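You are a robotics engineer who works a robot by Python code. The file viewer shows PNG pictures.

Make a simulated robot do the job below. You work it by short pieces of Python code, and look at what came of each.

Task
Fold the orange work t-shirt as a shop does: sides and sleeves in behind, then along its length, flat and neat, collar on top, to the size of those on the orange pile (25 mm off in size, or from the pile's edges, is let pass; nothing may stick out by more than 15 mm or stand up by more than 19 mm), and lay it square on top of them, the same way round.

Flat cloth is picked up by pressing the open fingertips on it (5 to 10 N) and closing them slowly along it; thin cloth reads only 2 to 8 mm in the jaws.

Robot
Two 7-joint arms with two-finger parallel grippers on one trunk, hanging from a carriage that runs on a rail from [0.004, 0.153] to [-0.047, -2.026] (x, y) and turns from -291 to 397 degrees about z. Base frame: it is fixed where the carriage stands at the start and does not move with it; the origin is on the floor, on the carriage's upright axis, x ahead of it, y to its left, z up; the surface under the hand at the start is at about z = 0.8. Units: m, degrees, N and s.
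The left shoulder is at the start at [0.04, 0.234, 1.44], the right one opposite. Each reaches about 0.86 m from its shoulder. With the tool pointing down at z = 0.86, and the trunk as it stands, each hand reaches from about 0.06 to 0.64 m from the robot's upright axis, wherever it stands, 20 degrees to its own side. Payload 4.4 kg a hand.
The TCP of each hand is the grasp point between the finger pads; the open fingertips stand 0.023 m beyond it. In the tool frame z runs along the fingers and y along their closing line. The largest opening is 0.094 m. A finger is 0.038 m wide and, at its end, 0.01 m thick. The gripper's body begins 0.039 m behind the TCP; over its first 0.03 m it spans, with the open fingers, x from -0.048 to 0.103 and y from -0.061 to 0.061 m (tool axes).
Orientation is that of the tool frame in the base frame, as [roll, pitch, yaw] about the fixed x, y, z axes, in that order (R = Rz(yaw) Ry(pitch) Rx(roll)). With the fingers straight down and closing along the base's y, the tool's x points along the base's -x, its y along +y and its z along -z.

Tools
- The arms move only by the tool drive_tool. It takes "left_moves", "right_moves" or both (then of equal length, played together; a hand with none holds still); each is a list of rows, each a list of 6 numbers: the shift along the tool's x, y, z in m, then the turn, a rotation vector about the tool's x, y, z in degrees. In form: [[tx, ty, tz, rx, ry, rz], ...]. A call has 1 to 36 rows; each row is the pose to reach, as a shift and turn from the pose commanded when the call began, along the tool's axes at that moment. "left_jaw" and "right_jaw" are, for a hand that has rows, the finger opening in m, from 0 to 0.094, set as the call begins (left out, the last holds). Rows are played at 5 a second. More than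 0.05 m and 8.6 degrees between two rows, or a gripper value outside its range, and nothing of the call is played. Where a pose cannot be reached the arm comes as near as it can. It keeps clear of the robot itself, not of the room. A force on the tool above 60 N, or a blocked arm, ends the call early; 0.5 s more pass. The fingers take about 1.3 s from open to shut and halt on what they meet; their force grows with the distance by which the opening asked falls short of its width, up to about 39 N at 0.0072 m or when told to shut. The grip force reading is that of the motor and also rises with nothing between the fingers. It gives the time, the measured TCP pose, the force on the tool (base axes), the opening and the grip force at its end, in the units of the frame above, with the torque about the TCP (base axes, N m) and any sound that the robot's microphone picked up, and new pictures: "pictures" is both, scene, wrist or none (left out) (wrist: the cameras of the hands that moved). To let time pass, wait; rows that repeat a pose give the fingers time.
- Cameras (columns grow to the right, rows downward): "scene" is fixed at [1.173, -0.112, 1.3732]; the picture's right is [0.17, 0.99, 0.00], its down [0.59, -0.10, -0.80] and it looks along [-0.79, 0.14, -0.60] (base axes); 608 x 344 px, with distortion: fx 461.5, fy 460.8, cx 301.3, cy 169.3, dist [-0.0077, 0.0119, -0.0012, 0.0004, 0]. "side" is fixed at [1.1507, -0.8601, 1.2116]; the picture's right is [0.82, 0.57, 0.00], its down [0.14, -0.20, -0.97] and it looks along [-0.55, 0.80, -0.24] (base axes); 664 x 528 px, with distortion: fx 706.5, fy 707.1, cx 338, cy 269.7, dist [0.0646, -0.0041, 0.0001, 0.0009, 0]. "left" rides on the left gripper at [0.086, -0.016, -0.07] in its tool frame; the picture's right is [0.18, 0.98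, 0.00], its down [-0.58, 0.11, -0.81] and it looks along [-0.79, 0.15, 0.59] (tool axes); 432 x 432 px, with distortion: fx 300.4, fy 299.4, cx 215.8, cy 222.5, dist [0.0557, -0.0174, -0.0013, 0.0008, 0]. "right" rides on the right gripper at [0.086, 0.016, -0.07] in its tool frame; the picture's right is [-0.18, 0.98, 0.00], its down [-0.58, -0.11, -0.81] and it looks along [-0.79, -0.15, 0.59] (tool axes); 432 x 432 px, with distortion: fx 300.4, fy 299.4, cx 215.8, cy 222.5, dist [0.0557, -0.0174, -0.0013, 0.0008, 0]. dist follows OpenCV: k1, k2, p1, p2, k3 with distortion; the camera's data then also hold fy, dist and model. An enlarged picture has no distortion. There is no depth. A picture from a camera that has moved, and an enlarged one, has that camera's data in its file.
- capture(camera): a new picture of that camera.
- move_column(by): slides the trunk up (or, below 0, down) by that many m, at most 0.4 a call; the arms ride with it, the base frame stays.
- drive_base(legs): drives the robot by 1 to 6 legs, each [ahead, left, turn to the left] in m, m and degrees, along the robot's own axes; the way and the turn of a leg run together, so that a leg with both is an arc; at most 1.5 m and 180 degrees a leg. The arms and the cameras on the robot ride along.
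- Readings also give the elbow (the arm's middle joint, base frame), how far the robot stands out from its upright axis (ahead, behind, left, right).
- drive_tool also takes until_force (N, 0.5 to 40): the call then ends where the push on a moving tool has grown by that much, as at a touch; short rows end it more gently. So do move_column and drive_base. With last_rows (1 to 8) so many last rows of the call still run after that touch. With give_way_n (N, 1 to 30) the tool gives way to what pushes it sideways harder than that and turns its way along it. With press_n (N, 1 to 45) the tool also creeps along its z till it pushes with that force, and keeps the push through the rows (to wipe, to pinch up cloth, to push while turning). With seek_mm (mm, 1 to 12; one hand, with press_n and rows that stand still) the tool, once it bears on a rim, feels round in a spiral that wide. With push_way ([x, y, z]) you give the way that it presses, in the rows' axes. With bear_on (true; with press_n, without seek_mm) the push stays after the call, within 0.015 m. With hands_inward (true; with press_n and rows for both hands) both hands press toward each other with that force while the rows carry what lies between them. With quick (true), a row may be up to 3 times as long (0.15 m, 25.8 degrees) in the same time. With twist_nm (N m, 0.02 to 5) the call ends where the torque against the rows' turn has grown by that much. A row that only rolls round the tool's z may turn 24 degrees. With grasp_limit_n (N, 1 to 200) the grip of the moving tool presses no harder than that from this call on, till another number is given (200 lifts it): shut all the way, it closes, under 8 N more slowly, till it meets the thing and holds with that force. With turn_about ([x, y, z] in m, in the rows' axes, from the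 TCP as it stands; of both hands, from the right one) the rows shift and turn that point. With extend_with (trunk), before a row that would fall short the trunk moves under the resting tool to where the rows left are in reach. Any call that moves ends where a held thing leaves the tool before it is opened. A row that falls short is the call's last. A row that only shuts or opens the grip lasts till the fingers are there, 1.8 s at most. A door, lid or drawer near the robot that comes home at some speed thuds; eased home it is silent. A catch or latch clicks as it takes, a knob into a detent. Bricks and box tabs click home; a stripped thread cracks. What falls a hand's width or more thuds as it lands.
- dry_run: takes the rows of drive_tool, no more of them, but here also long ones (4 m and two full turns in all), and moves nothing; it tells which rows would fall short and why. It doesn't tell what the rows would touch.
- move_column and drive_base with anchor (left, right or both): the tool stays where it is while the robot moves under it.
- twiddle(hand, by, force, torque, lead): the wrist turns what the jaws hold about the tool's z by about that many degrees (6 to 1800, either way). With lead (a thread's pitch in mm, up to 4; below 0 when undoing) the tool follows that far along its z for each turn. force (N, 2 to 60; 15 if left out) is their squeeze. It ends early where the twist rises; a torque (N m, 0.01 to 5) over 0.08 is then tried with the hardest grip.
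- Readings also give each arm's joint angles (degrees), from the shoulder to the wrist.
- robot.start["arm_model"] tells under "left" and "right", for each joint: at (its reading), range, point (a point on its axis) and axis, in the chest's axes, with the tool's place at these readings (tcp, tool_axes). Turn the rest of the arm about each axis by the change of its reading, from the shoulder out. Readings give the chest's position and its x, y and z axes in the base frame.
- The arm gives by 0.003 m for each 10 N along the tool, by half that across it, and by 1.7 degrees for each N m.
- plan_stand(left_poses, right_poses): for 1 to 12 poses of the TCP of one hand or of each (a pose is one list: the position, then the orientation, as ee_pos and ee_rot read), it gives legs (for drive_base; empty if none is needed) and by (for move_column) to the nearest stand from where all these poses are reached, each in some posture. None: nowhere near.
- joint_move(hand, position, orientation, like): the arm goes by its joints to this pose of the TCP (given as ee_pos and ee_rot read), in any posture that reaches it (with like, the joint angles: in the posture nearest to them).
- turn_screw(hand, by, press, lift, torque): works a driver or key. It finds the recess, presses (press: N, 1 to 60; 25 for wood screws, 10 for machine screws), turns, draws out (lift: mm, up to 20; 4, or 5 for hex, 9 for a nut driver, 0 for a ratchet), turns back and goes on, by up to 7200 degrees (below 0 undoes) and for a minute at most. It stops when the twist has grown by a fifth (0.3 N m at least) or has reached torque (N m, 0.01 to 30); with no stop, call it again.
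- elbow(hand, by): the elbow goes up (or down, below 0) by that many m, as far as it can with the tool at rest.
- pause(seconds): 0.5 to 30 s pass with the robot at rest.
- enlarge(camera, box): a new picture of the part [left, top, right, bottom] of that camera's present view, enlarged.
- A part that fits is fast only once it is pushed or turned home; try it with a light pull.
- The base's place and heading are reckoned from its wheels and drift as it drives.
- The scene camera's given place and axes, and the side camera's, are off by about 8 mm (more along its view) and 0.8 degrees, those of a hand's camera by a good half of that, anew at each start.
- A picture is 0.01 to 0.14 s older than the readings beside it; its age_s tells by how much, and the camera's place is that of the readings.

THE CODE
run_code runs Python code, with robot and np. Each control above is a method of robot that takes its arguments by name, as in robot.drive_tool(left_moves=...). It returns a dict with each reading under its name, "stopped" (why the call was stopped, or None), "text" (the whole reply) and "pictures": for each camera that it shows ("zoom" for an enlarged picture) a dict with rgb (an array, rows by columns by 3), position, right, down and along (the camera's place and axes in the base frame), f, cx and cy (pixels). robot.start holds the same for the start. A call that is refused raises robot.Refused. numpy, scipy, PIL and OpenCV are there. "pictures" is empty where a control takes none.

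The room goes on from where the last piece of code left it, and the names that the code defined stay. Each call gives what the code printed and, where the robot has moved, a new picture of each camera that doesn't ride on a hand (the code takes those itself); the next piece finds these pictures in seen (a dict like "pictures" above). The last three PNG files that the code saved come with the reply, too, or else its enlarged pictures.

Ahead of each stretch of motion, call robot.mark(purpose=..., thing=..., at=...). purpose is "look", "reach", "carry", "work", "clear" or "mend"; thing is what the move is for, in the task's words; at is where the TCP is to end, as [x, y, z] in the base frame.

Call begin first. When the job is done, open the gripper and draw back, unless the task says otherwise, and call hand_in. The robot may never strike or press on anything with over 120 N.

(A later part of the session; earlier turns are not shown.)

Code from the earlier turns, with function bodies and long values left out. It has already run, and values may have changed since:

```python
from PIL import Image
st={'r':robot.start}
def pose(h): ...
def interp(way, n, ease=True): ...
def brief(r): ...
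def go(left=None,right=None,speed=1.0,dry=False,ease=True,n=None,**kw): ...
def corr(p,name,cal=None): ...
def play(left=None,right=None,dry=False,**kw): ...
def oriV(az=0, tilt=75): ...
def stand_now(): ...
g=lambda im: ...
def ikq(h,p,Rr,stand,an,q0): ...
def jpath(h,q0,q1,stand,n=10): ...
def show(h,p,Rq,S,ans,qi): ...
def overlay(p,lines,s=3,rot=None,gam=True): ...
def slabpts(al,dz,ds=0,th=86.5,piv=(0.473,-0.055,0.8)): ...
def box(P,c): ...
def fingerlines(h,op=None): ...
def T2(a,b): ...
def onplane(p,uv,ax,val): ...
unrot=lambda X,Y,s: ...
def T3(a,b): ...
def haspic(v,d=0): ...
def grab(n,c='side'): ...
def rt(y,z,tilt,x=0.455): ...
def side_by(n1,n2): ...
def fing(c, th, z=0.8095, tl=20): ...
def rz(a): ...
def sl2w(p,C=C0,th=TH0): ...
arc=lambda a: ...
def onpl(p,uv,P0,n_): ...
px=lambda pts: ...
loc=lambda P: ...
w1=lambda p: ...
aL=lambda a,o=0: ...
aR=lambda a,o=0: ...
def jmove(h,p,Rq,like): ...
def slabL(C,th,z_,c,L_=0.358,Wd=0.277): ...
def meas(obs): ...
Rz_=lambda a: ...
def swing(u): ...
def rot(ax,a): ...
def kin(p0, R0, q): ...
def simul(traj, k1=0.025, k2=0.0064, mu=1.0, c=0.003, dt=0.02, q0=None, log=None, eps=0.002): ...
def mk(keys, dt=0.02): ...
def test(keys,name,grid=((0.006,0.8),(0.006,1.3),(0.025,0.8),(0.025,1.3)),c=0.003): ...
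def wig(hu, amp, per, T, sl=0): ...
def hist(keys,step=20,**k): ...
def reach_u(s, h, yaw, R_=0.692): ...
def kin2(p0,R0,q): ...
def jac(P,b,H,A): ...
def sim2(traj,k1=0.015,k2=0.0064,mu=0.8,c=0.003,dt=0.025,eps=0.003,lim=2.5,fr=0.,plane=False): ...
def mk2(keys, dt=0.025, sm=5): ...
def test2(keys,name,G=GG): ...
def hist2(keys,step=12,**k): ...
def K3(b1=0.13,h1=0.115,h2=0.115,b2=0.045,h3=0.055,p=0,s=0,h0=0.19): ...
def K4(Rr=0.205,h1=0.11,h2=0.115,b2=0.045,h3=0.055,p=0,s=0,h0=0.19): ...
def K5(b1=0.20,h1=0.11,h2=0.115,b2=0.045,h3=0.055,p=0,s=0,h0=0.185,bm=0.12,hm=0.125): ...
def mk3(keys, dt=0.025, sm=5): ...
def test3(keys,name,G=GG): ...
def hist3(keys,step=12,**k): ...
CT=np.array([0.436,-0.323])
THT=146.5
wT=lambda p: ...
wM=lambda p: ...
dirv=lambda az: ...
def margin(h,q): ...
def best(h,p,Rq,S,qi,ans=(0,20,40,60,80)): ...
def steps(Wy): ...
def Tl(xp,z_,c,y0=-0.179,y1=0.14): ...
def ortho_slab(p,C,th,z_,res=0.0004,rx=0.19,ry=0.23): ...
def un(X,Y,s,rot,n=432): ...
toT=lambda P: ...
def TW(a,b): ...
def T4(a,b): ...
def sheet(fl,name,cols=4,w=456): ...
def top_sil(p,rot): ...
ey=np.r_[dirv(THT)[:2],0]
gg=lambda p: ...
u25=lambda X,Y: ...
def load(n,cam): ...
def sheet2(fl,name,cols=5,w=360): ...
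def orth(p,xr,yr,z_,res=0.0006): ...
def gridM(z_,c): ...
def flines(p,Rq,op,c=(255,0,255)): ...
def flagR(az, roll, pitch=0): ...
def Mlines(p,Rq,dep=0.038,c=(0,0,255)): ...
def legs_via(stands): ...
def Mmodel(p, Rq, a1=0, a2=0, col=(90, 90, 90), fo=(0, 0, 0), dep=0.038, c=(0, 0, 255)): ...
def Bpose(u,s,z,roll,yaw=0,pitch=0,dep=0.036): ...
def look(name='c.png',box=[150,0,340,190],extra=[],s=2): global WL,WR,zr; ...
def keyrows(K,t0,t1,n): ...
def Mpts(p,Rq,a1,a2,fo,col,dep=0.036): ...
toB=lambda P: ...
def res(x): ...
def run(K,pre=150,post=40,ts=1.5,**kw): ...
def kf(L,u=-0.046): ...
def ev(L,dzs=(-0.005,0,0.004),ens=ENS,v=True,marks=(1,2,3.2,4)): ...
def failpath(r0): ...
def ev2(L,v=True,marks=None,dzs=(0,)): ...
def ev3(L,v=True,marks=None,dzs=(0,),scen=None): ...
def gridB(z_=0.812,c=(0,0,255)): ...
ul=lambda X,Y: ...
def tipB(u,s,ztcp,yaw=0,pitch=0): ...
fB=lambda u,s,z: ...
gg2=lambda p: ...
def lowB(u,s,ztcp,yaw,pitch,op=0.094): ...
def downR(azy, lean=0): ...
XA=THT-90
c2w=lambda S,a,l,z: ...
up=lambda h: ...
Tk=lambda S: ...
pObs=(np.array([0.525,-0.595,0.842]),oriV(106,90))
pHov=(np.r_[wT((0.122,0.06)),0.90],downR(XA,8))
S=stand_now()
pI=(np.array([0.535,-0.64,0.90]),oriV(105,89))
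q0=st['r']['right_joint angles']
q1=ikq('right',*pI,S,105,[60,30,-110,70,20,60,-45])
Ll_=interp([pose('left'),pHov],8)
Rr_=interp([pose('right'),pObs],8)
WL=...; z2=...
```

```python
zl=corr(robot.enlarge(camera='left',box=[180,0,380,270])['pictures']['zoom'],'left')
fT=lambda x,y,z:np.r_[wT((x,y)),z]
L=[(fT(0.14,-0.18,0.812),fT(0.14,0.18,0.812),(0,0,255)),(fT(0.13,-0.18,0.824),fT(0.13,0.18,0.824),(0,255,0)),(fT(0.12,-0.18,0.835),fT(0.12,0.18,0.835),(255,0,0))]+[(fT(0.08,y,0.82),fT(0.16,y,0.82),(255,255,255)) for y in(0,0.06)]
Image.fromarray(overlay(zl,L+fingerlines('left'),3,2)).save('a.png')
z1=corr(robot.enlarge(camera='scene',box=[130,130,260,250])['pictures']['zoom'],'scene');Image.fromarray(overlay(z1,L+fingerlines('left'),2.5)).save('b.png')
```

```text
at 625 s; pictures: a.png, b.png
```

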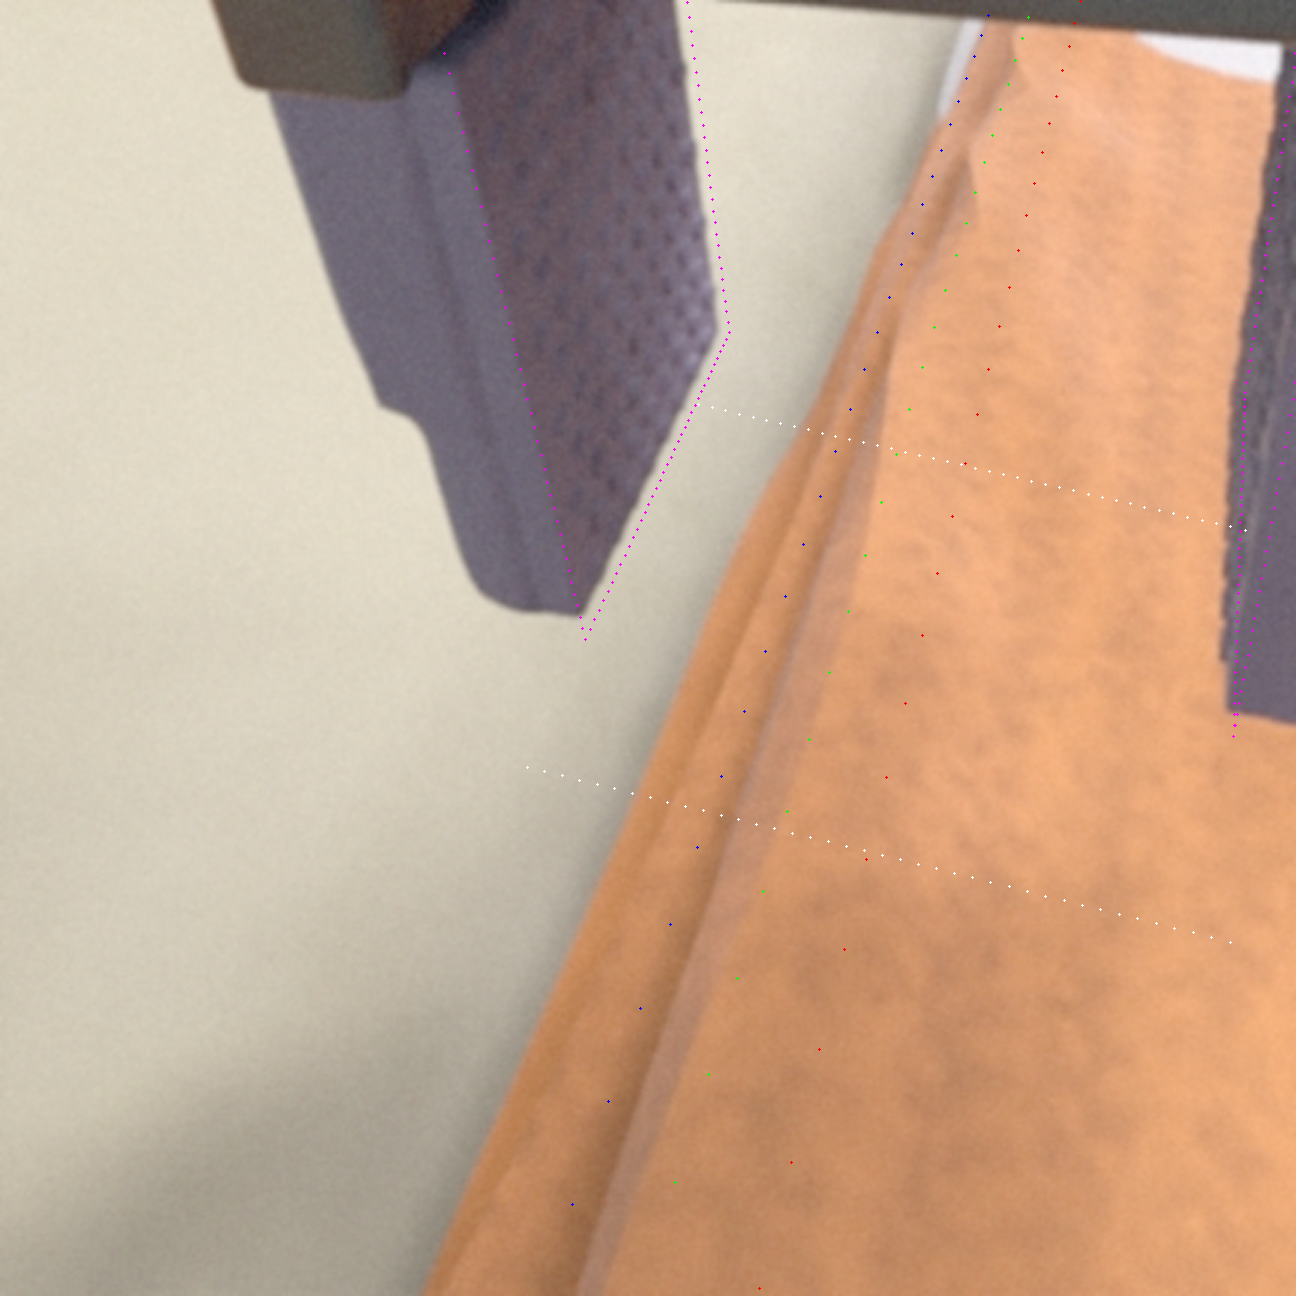

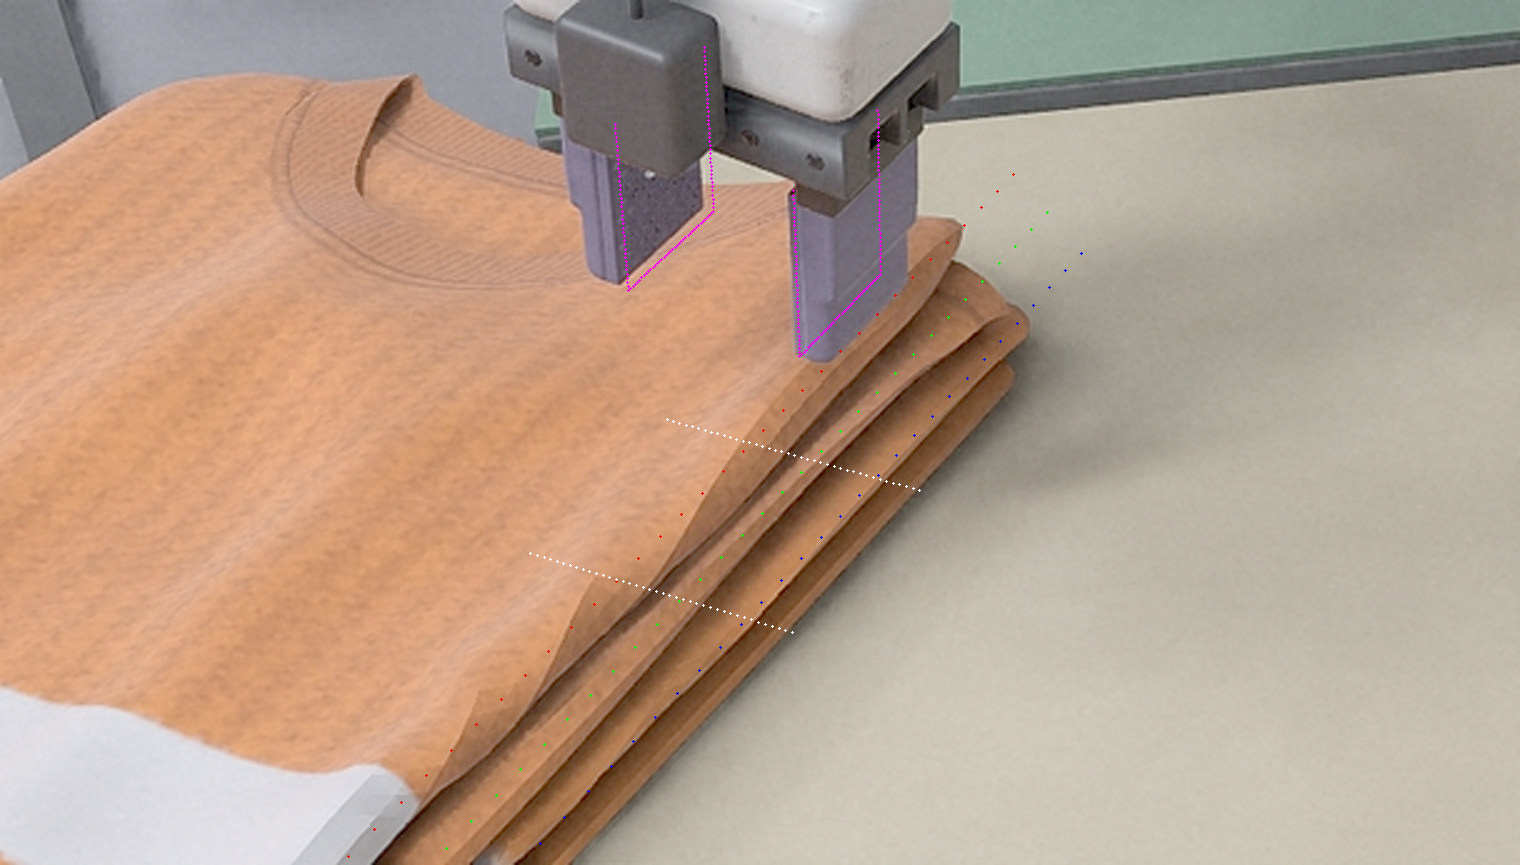

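```python
def nearprof(z2,pts):
    for nm,(X,Y),yy in pts: print(nm,toT(onpl(z2,un(X,Y,2,-1),np.r_[wT((0,yy)),0],ey)[0]))
nearprof(z2,[('upper',(951-864,555),0.1),('lip',(966-864,600),0.1),('lipbot',(995-864,678),0.12),('T',(1076-864,612),0.12),('Tcorner',(1328-864,640),-0.168),('Sc',(1222-864,435),-0.175)])
def outer(x,y,z,lean,op):
    Rq=downR(XA,lean);d=Rq.apply([0,op/2,0.023]);assert d[:2]@dirv(XA)[:2]>0
    return (fT(x,y,z)-d,Rq)
pP=outer(0.1435,0.065,0.8215,14,0.047);print(toT(pP[0]),toT(pP[0]+pP[1].apply([0,-0.0235,0.023])),toT(pP[0]+pP[1].apply([0,0.0335,0.023])))
pP1=(pP[0]+[0,0,0.022],pP[1])
robot.mark(purpose='reach',thing='folded orange t-shirt',at=[float(v) for v in pP[0]])
r=go(left=[pP1],n=4,left_jaw=0.047)
r=go(left=[pP],n=6,ease=False,until_force=9);print(toT(pose('left')[0]),toT(pP[0]))
def look2(name='c.png'):
    global WL,z2,z1
    WL=corr(robot.capture(camera='left')['pictures']['left'],'left');z2=corr(robot.enlarge(camera='right',box=[150,0,310,160])['pictures']['zoom'],'right')
    Image.fromarray(np.hstack([overlay(WL,[],2,2),overlay(z2,[],2,-1)])).save(name)
    z1=corr(robot.enlarge(camera='scene',box=[0,125,270,305])['pictures']['zoom'],'scene');Image.fromarray(overlay(z1,[],2.5)).save('b.png')
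look2()
```

```text
upper [-0.1619  0.1     0.8253]
lip [-0.1599  0.1     0.8136]
lipbot [-0.1552  0.12    0.7922]
T [-0.1323  0.12    0.8071]
Tcorner [-0.1308 -0.168   0.8134]
Sc [-0.1381 -0.175   0.833 ]
[0.1263 0.065  0.8495] [0.0979 0.065  0.8329] [0.1532 0.065  0.8191]
stopped: None t 626.2
left [0.451, -0.1826, 0.8709] [-166.0, 0.3, 146.2] F [-0.8, -0.3, 0.6] open 0.0468 grip 0.0 q [68.2, 49.5, -92.9, 75.5, 94.9, -72.0, -20.9] elb [0.178, -0.087, 1.156]
right [0.5253, -0.5957, 0.8425] [-90.2, 0.0, 15.9] F [2.6, 1.0, 0.3] open 0.094 grip 0.1 q [55.3, 22.5, -100.4, 51.0, 6.4, 66.2, -41.9] elb [0.374, -0.914, 1.048]
base [-0.0128, -0.6277, 10.5] chest [-0.0146, -0.6298, 1.2566]
stopped: None t 627.8
left [0.4512, -0.1815, 0.8505] [-165.8, -0.1, 146.7] F [1.8, -0.3, 1.3] open 0.0468 grip 0.1 q [66.3, 48.0, -92.8, 72.6, 94.7, -70.8, -22.0] elb [0.182, -0.094, 1.145]
right [0.5253, -0.5955, 0.8425] [-90.2, 0.0, 16.0] F [2.6, 0.7, 0.5] open 0.094 grip 0.1 q [55.3, 22.5, -100.4, 51.1, 6.4, 66.2, -41.9] elb [0.374, -0.914, 1.048]
base [-0.0128, -0.6276, 10.5] chest [-0.0146, -0.6298, 1.2566]
[0.1264 0.0654 0.8505] [0.1263 0.065  0.8495]
at 628 s; pictures: scene, side, c.png, b.png
```

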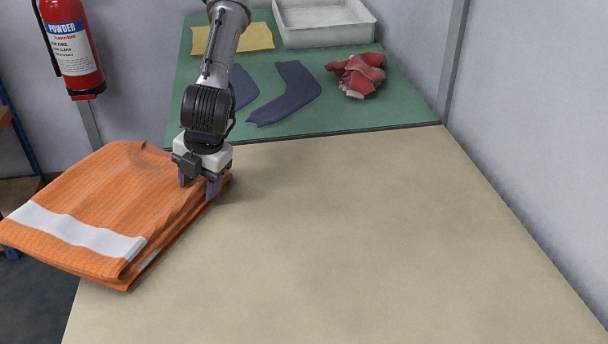

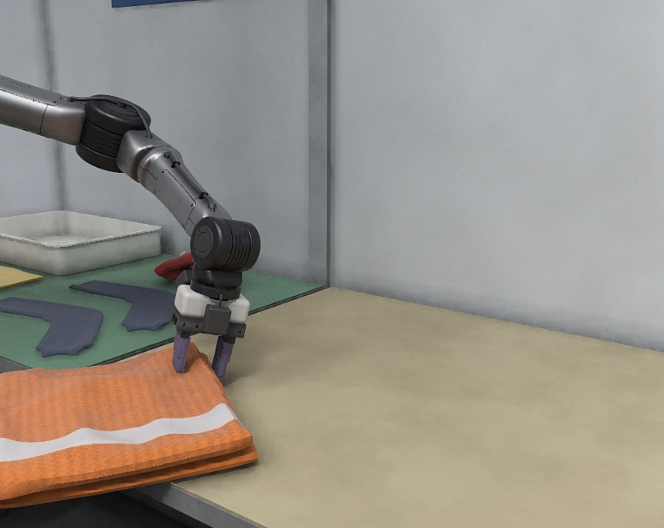

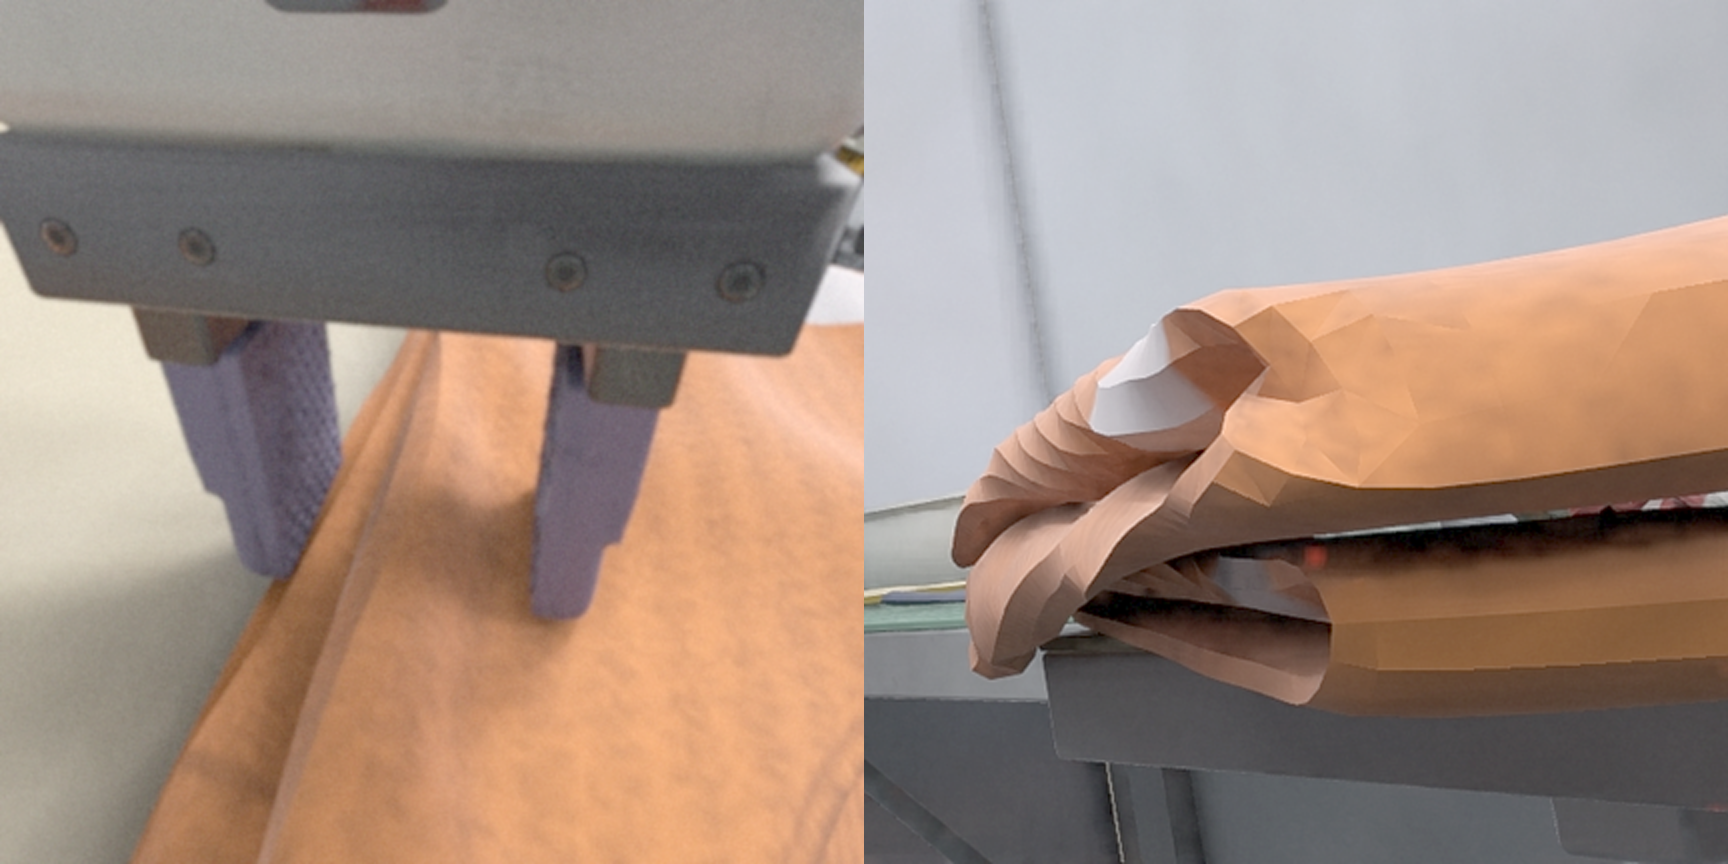

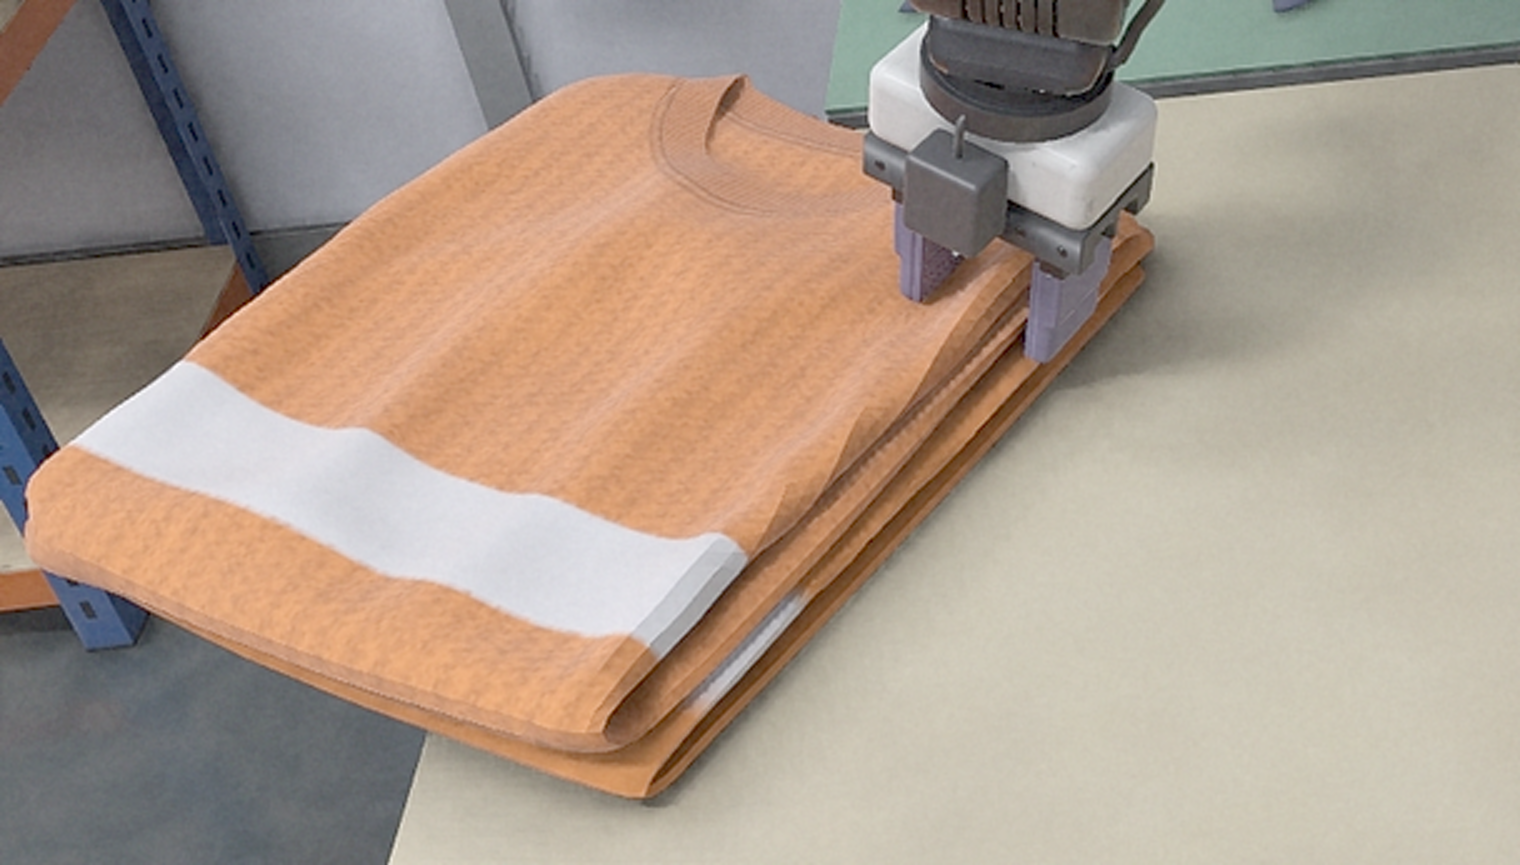

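```python
import inspect
look2()
brief(st['r'])
print(toT(pose('left')[0]))
sd=corr(robot.capture(camera='side')['pictures']['side'],'side');Image.fromarray(overlay(sd,[],1.5)).save('a.png')
```

```text
stopped: None t 627.8
left [0.4512, -0.1815, 0.8505] [-165.8, -0.1, 146.7] F [1.8, -0.3, 1.3] open 0.0468 grip 0.1 q [66.3, 48.0, -92.8, 72.6, 94.7, -70.8, -22.0] elb [0.182, -0.094, 1.145]
right [0.5253, -0.5955, 0.8425] [-90.2, 0.0, 16.0] F [2.6, 0.7, 0.5] open 0.094 grip 0.1 q [55.3, 22.5, -100.4, 51.1, 6.4, 66.2, -41.9] elb [0.374, -0.914, 1.048]
base [-0.0128, -0.6276, 10.5] chest [-0.0146, -0.6298, 1.2566]
[0.1264 0.0654 0.8505]
at 628 s; pictures: c.png, b.png, a.png
```

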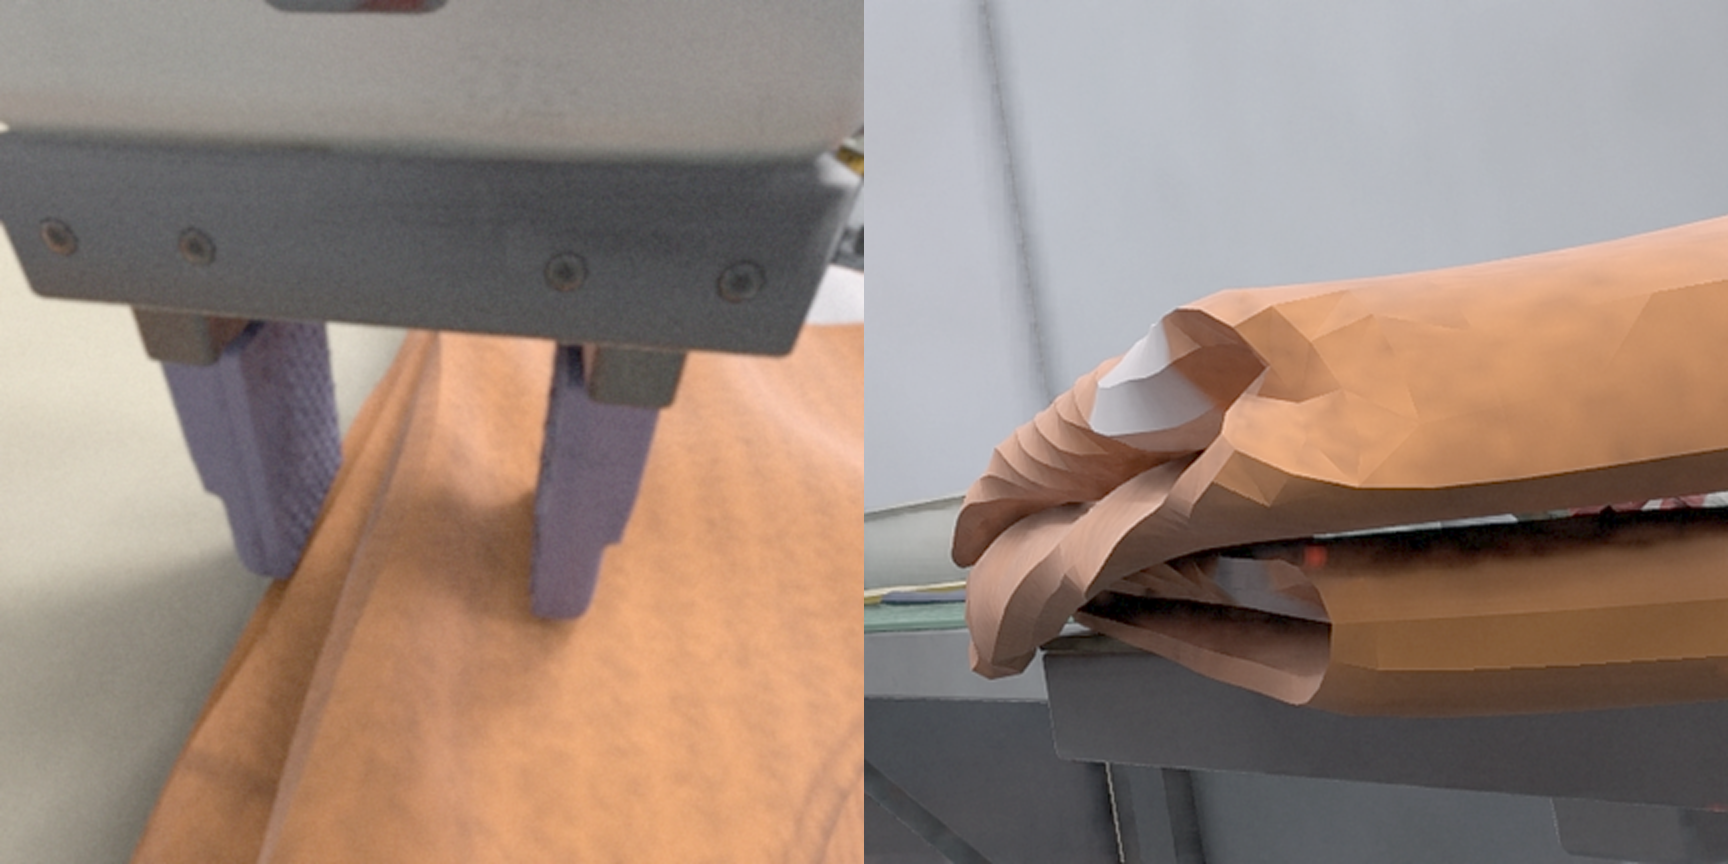

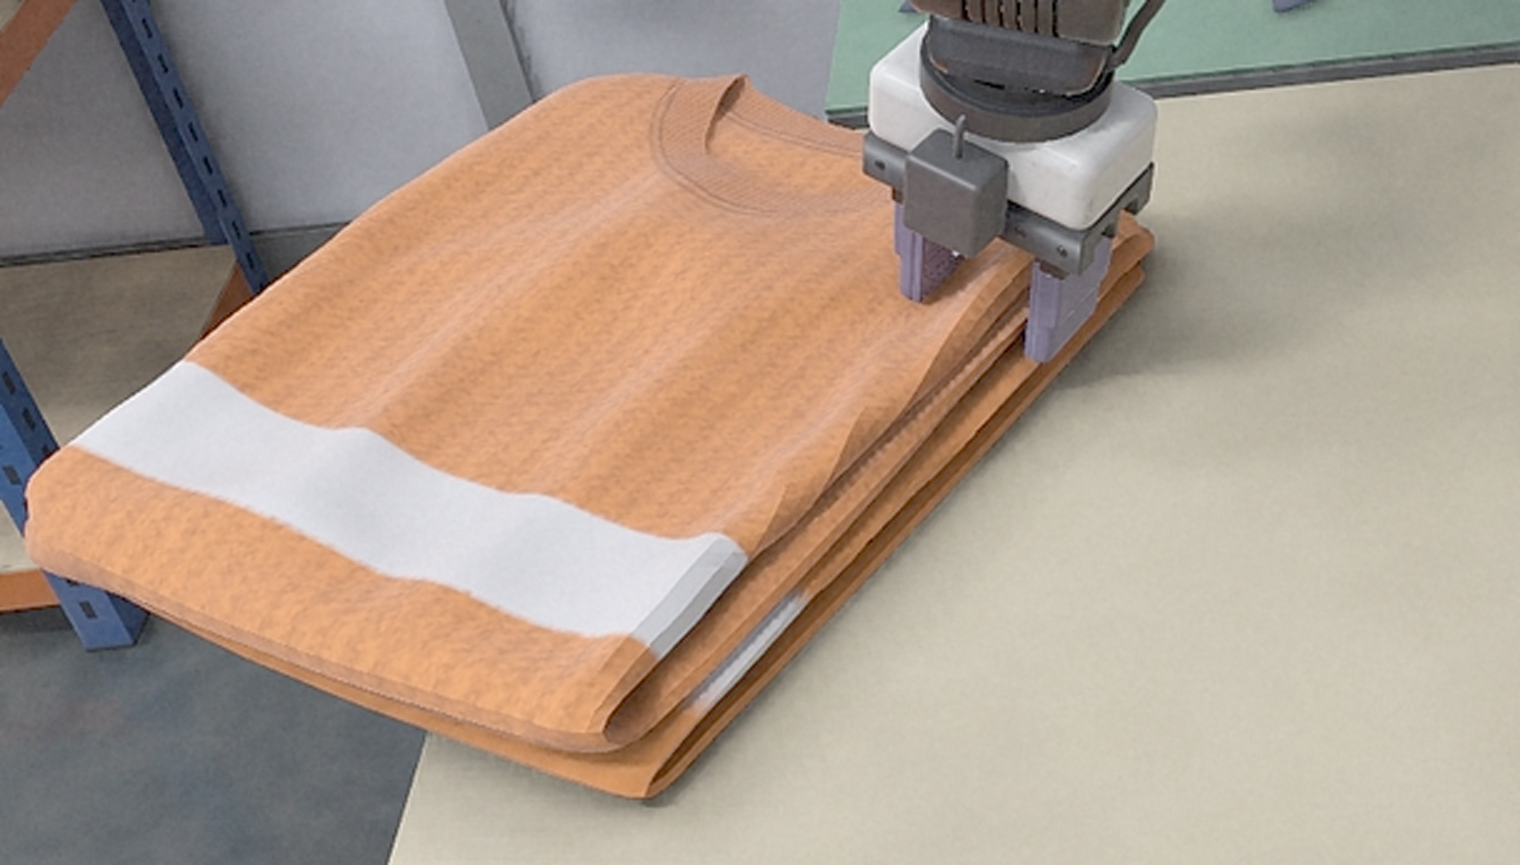

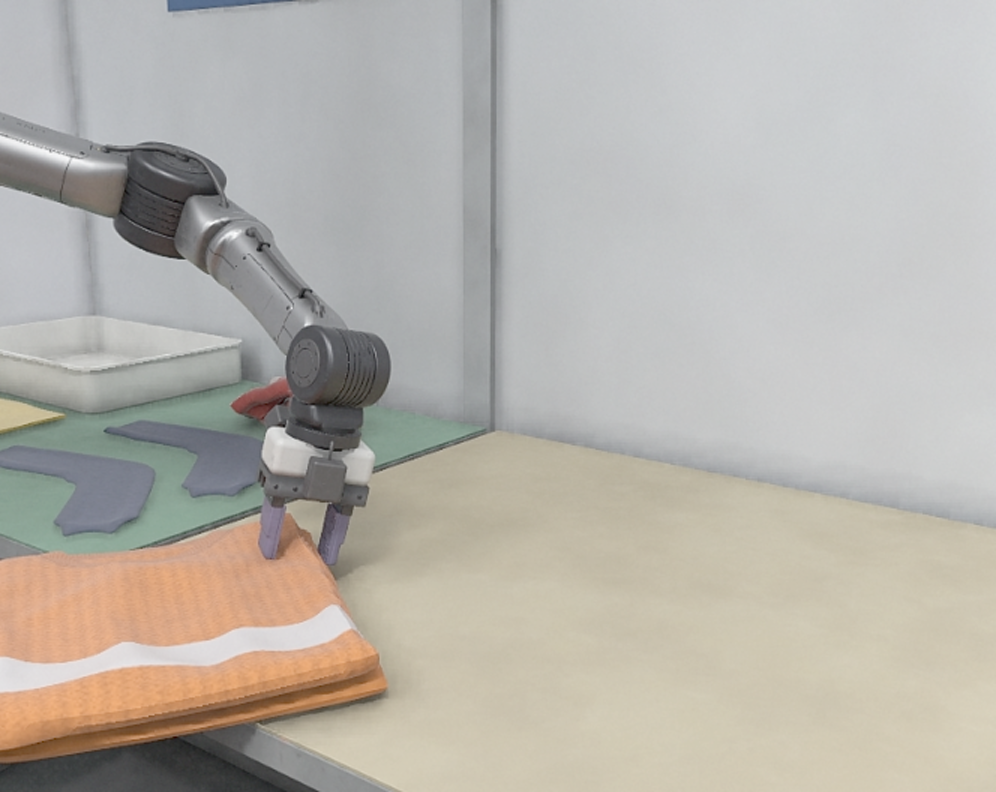

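```python
def inner(x,y,z,lean,op):
    Rq=downR(XA,lean);d=Rq.apply([0,-op/2,0.023])
    return (fT(x,y,z)-d,Rq)
p,R=pose('left');print('inner now',toT(p+R.apply([0,-0.0234,0.023])),'outer',toT(p+R.apply([0,0.0234,0.023])))
w1=inner(0.101,0.0654,0.8315,16,0.033);w2=inner(0.104,0.0654,0.830,19,0.018)
for w,op in((w1,0.033),(w2,0.018)): print(toT(w[0]),toT(w[0]+w[1].apply([0,op/2,0.023])),toT(w[0]+w[1].apply([0,op/2+0.01,0.023])))
L=[w1,w2,w2,w2]
if play(L,dry=True):
    robot.mark(purpose='reach',thing='far edge of the folded orange t-shirt',at=[float(x) for x in w2[0]])
    r=play(L,left_jaw=0.0)
    look2()
```

```text
inner now [0.0981 0.0654 0.8339] outer [0.1434 0.0655 0.8225]
[0.1232 0.0654 0.8491] [0.1327 0.0654 0.8224] [0.1423 0.0654 0.8196]
[0.12   0.0654 0.8488] [0.121  0.0654 0.8241] [0.1305 0.0654 0.8209]
every row is in reach
stopped: None t 629.9
left [0.4482, -0.187, 0.8508] [-160.7, 0.0, 146.3] F [-1.8, -2.2, 6.5] open 0.0062 grip 22.9 q [65.2, 47.2, -91.2, 70.0, 99.2, -73.6, -25.6] elb [0.184, -0.097, 1.14]
right [0.5254, -0.5953, 0.8423] [-90.2, 0.0, 15.9] F [1.1, 0.0, 0.0] open 0.094 grip 0.0 q [55.3, 22.5, -100.4, 51.0, 6.4, 66.2, -41.9] elb [0.374, -0.913, 1.048]
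base [-0.0128, -0.6277, 10.5] chest [-0.0146, -0.6297, 1.2567]
at 630 s; pictures: scene, side, c.png, b.png
```

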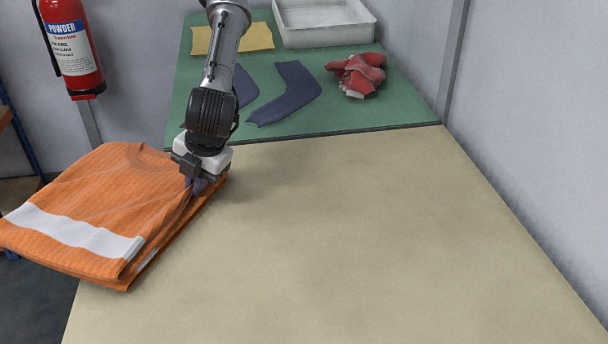

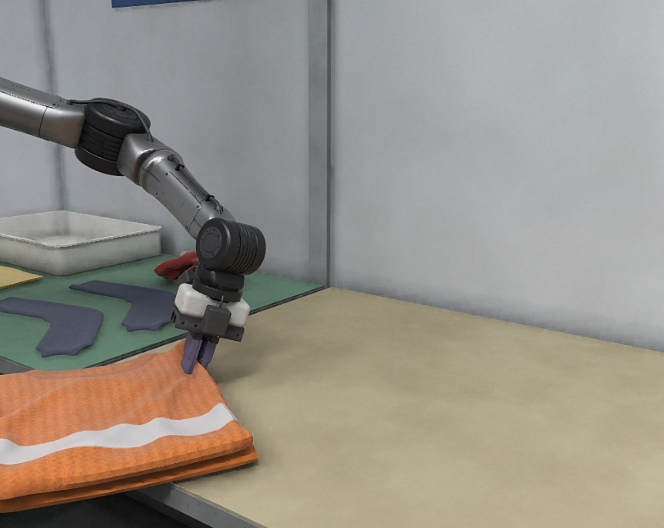

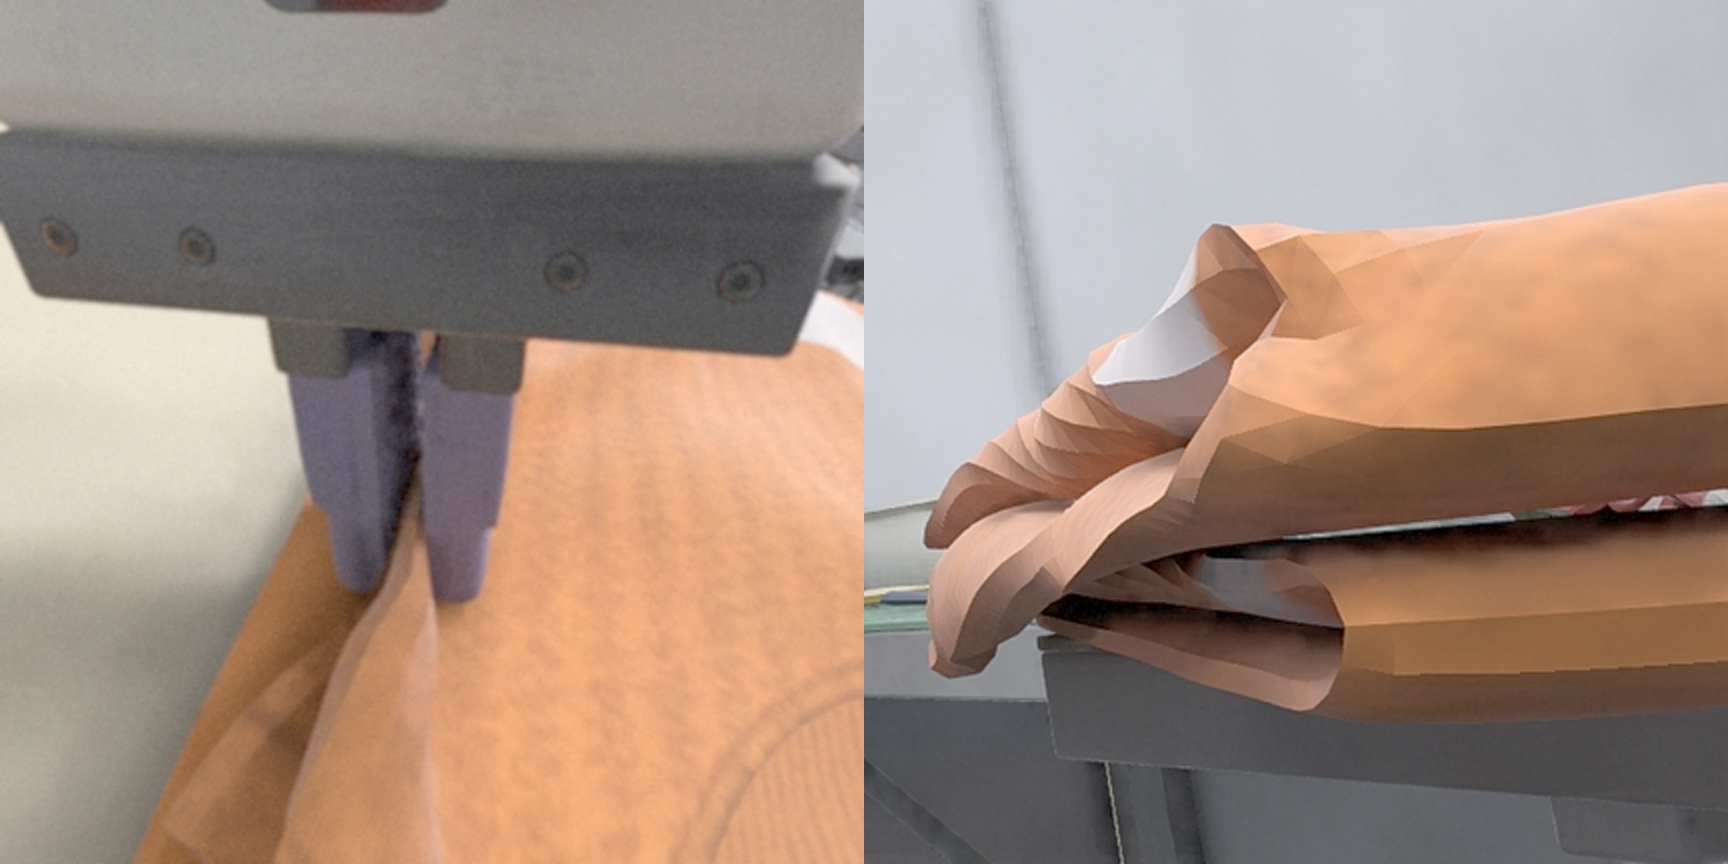

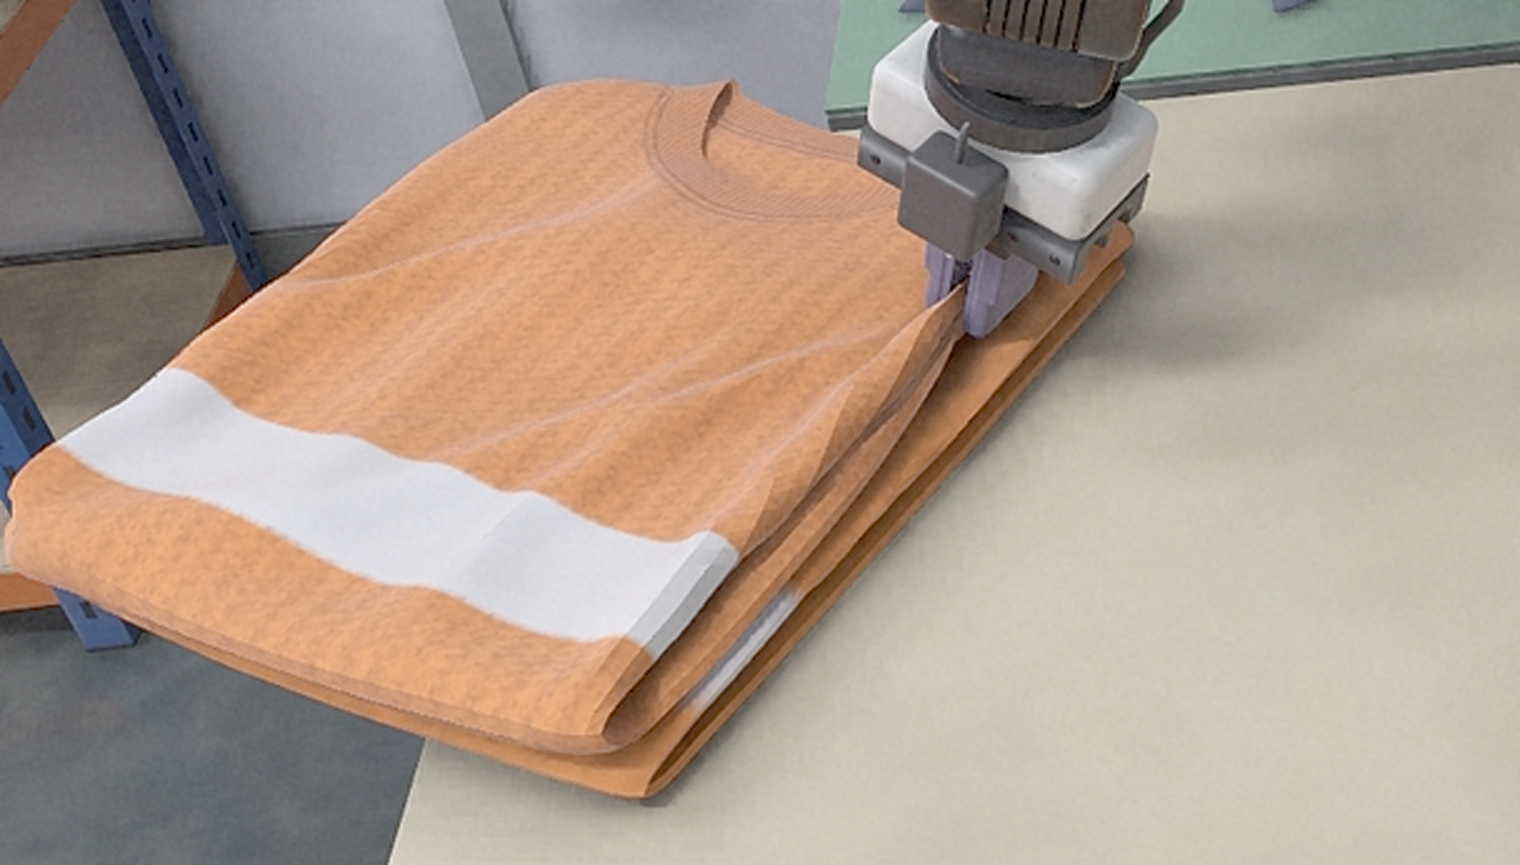

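```python
p,R=pose('left');e=np.r_[dirv(XA)[:2],0]
L=[(p+[0,0,0.005],R),(p+e*0.004+[0,0,0.009],R),(p+e*0.010+[0,0,0.010],R),(p+e*0.016+[0,0,0.010],R),(p+e*0.020+[0,0,0.009],R)]
if play(L,dry=True):
    robot.mark(purpose='work',thing='square the folded t-shirt on the pile shirt',at=[float(x) for x in L[-1][0]])
    r=play(L)
    look2()
```

```text
every row is in reach
stopped: None t 631.2
left [0.4589, -0.1702, 0.8576] [-160.8, 0.0, 146.3] F [0.7, -0.4, 1.5] open 0.0062 grip 21.9 q [65.9, 46.4, -90.2, 65.8, 99.8, -75.5, -28.8] elb [0.19, -0.1, 1.142]
right [0.5255, -0.5952, 0.8426] [-90.2, 0.0, 15.9] F [1.1, -0.1, 0.2] open 0.094 grip 0.1 q [55.3, 22.5, -100.4, 51.0, 6.4, 66.1, -41.9] elb [0.374, -0.914, 1.048]
base [-0.0128, -0.6276, 10.5] chest [-0.0146, -0.6297, 1.2566]
at 631 s; pictures: scene, side, c.png, b.png
```

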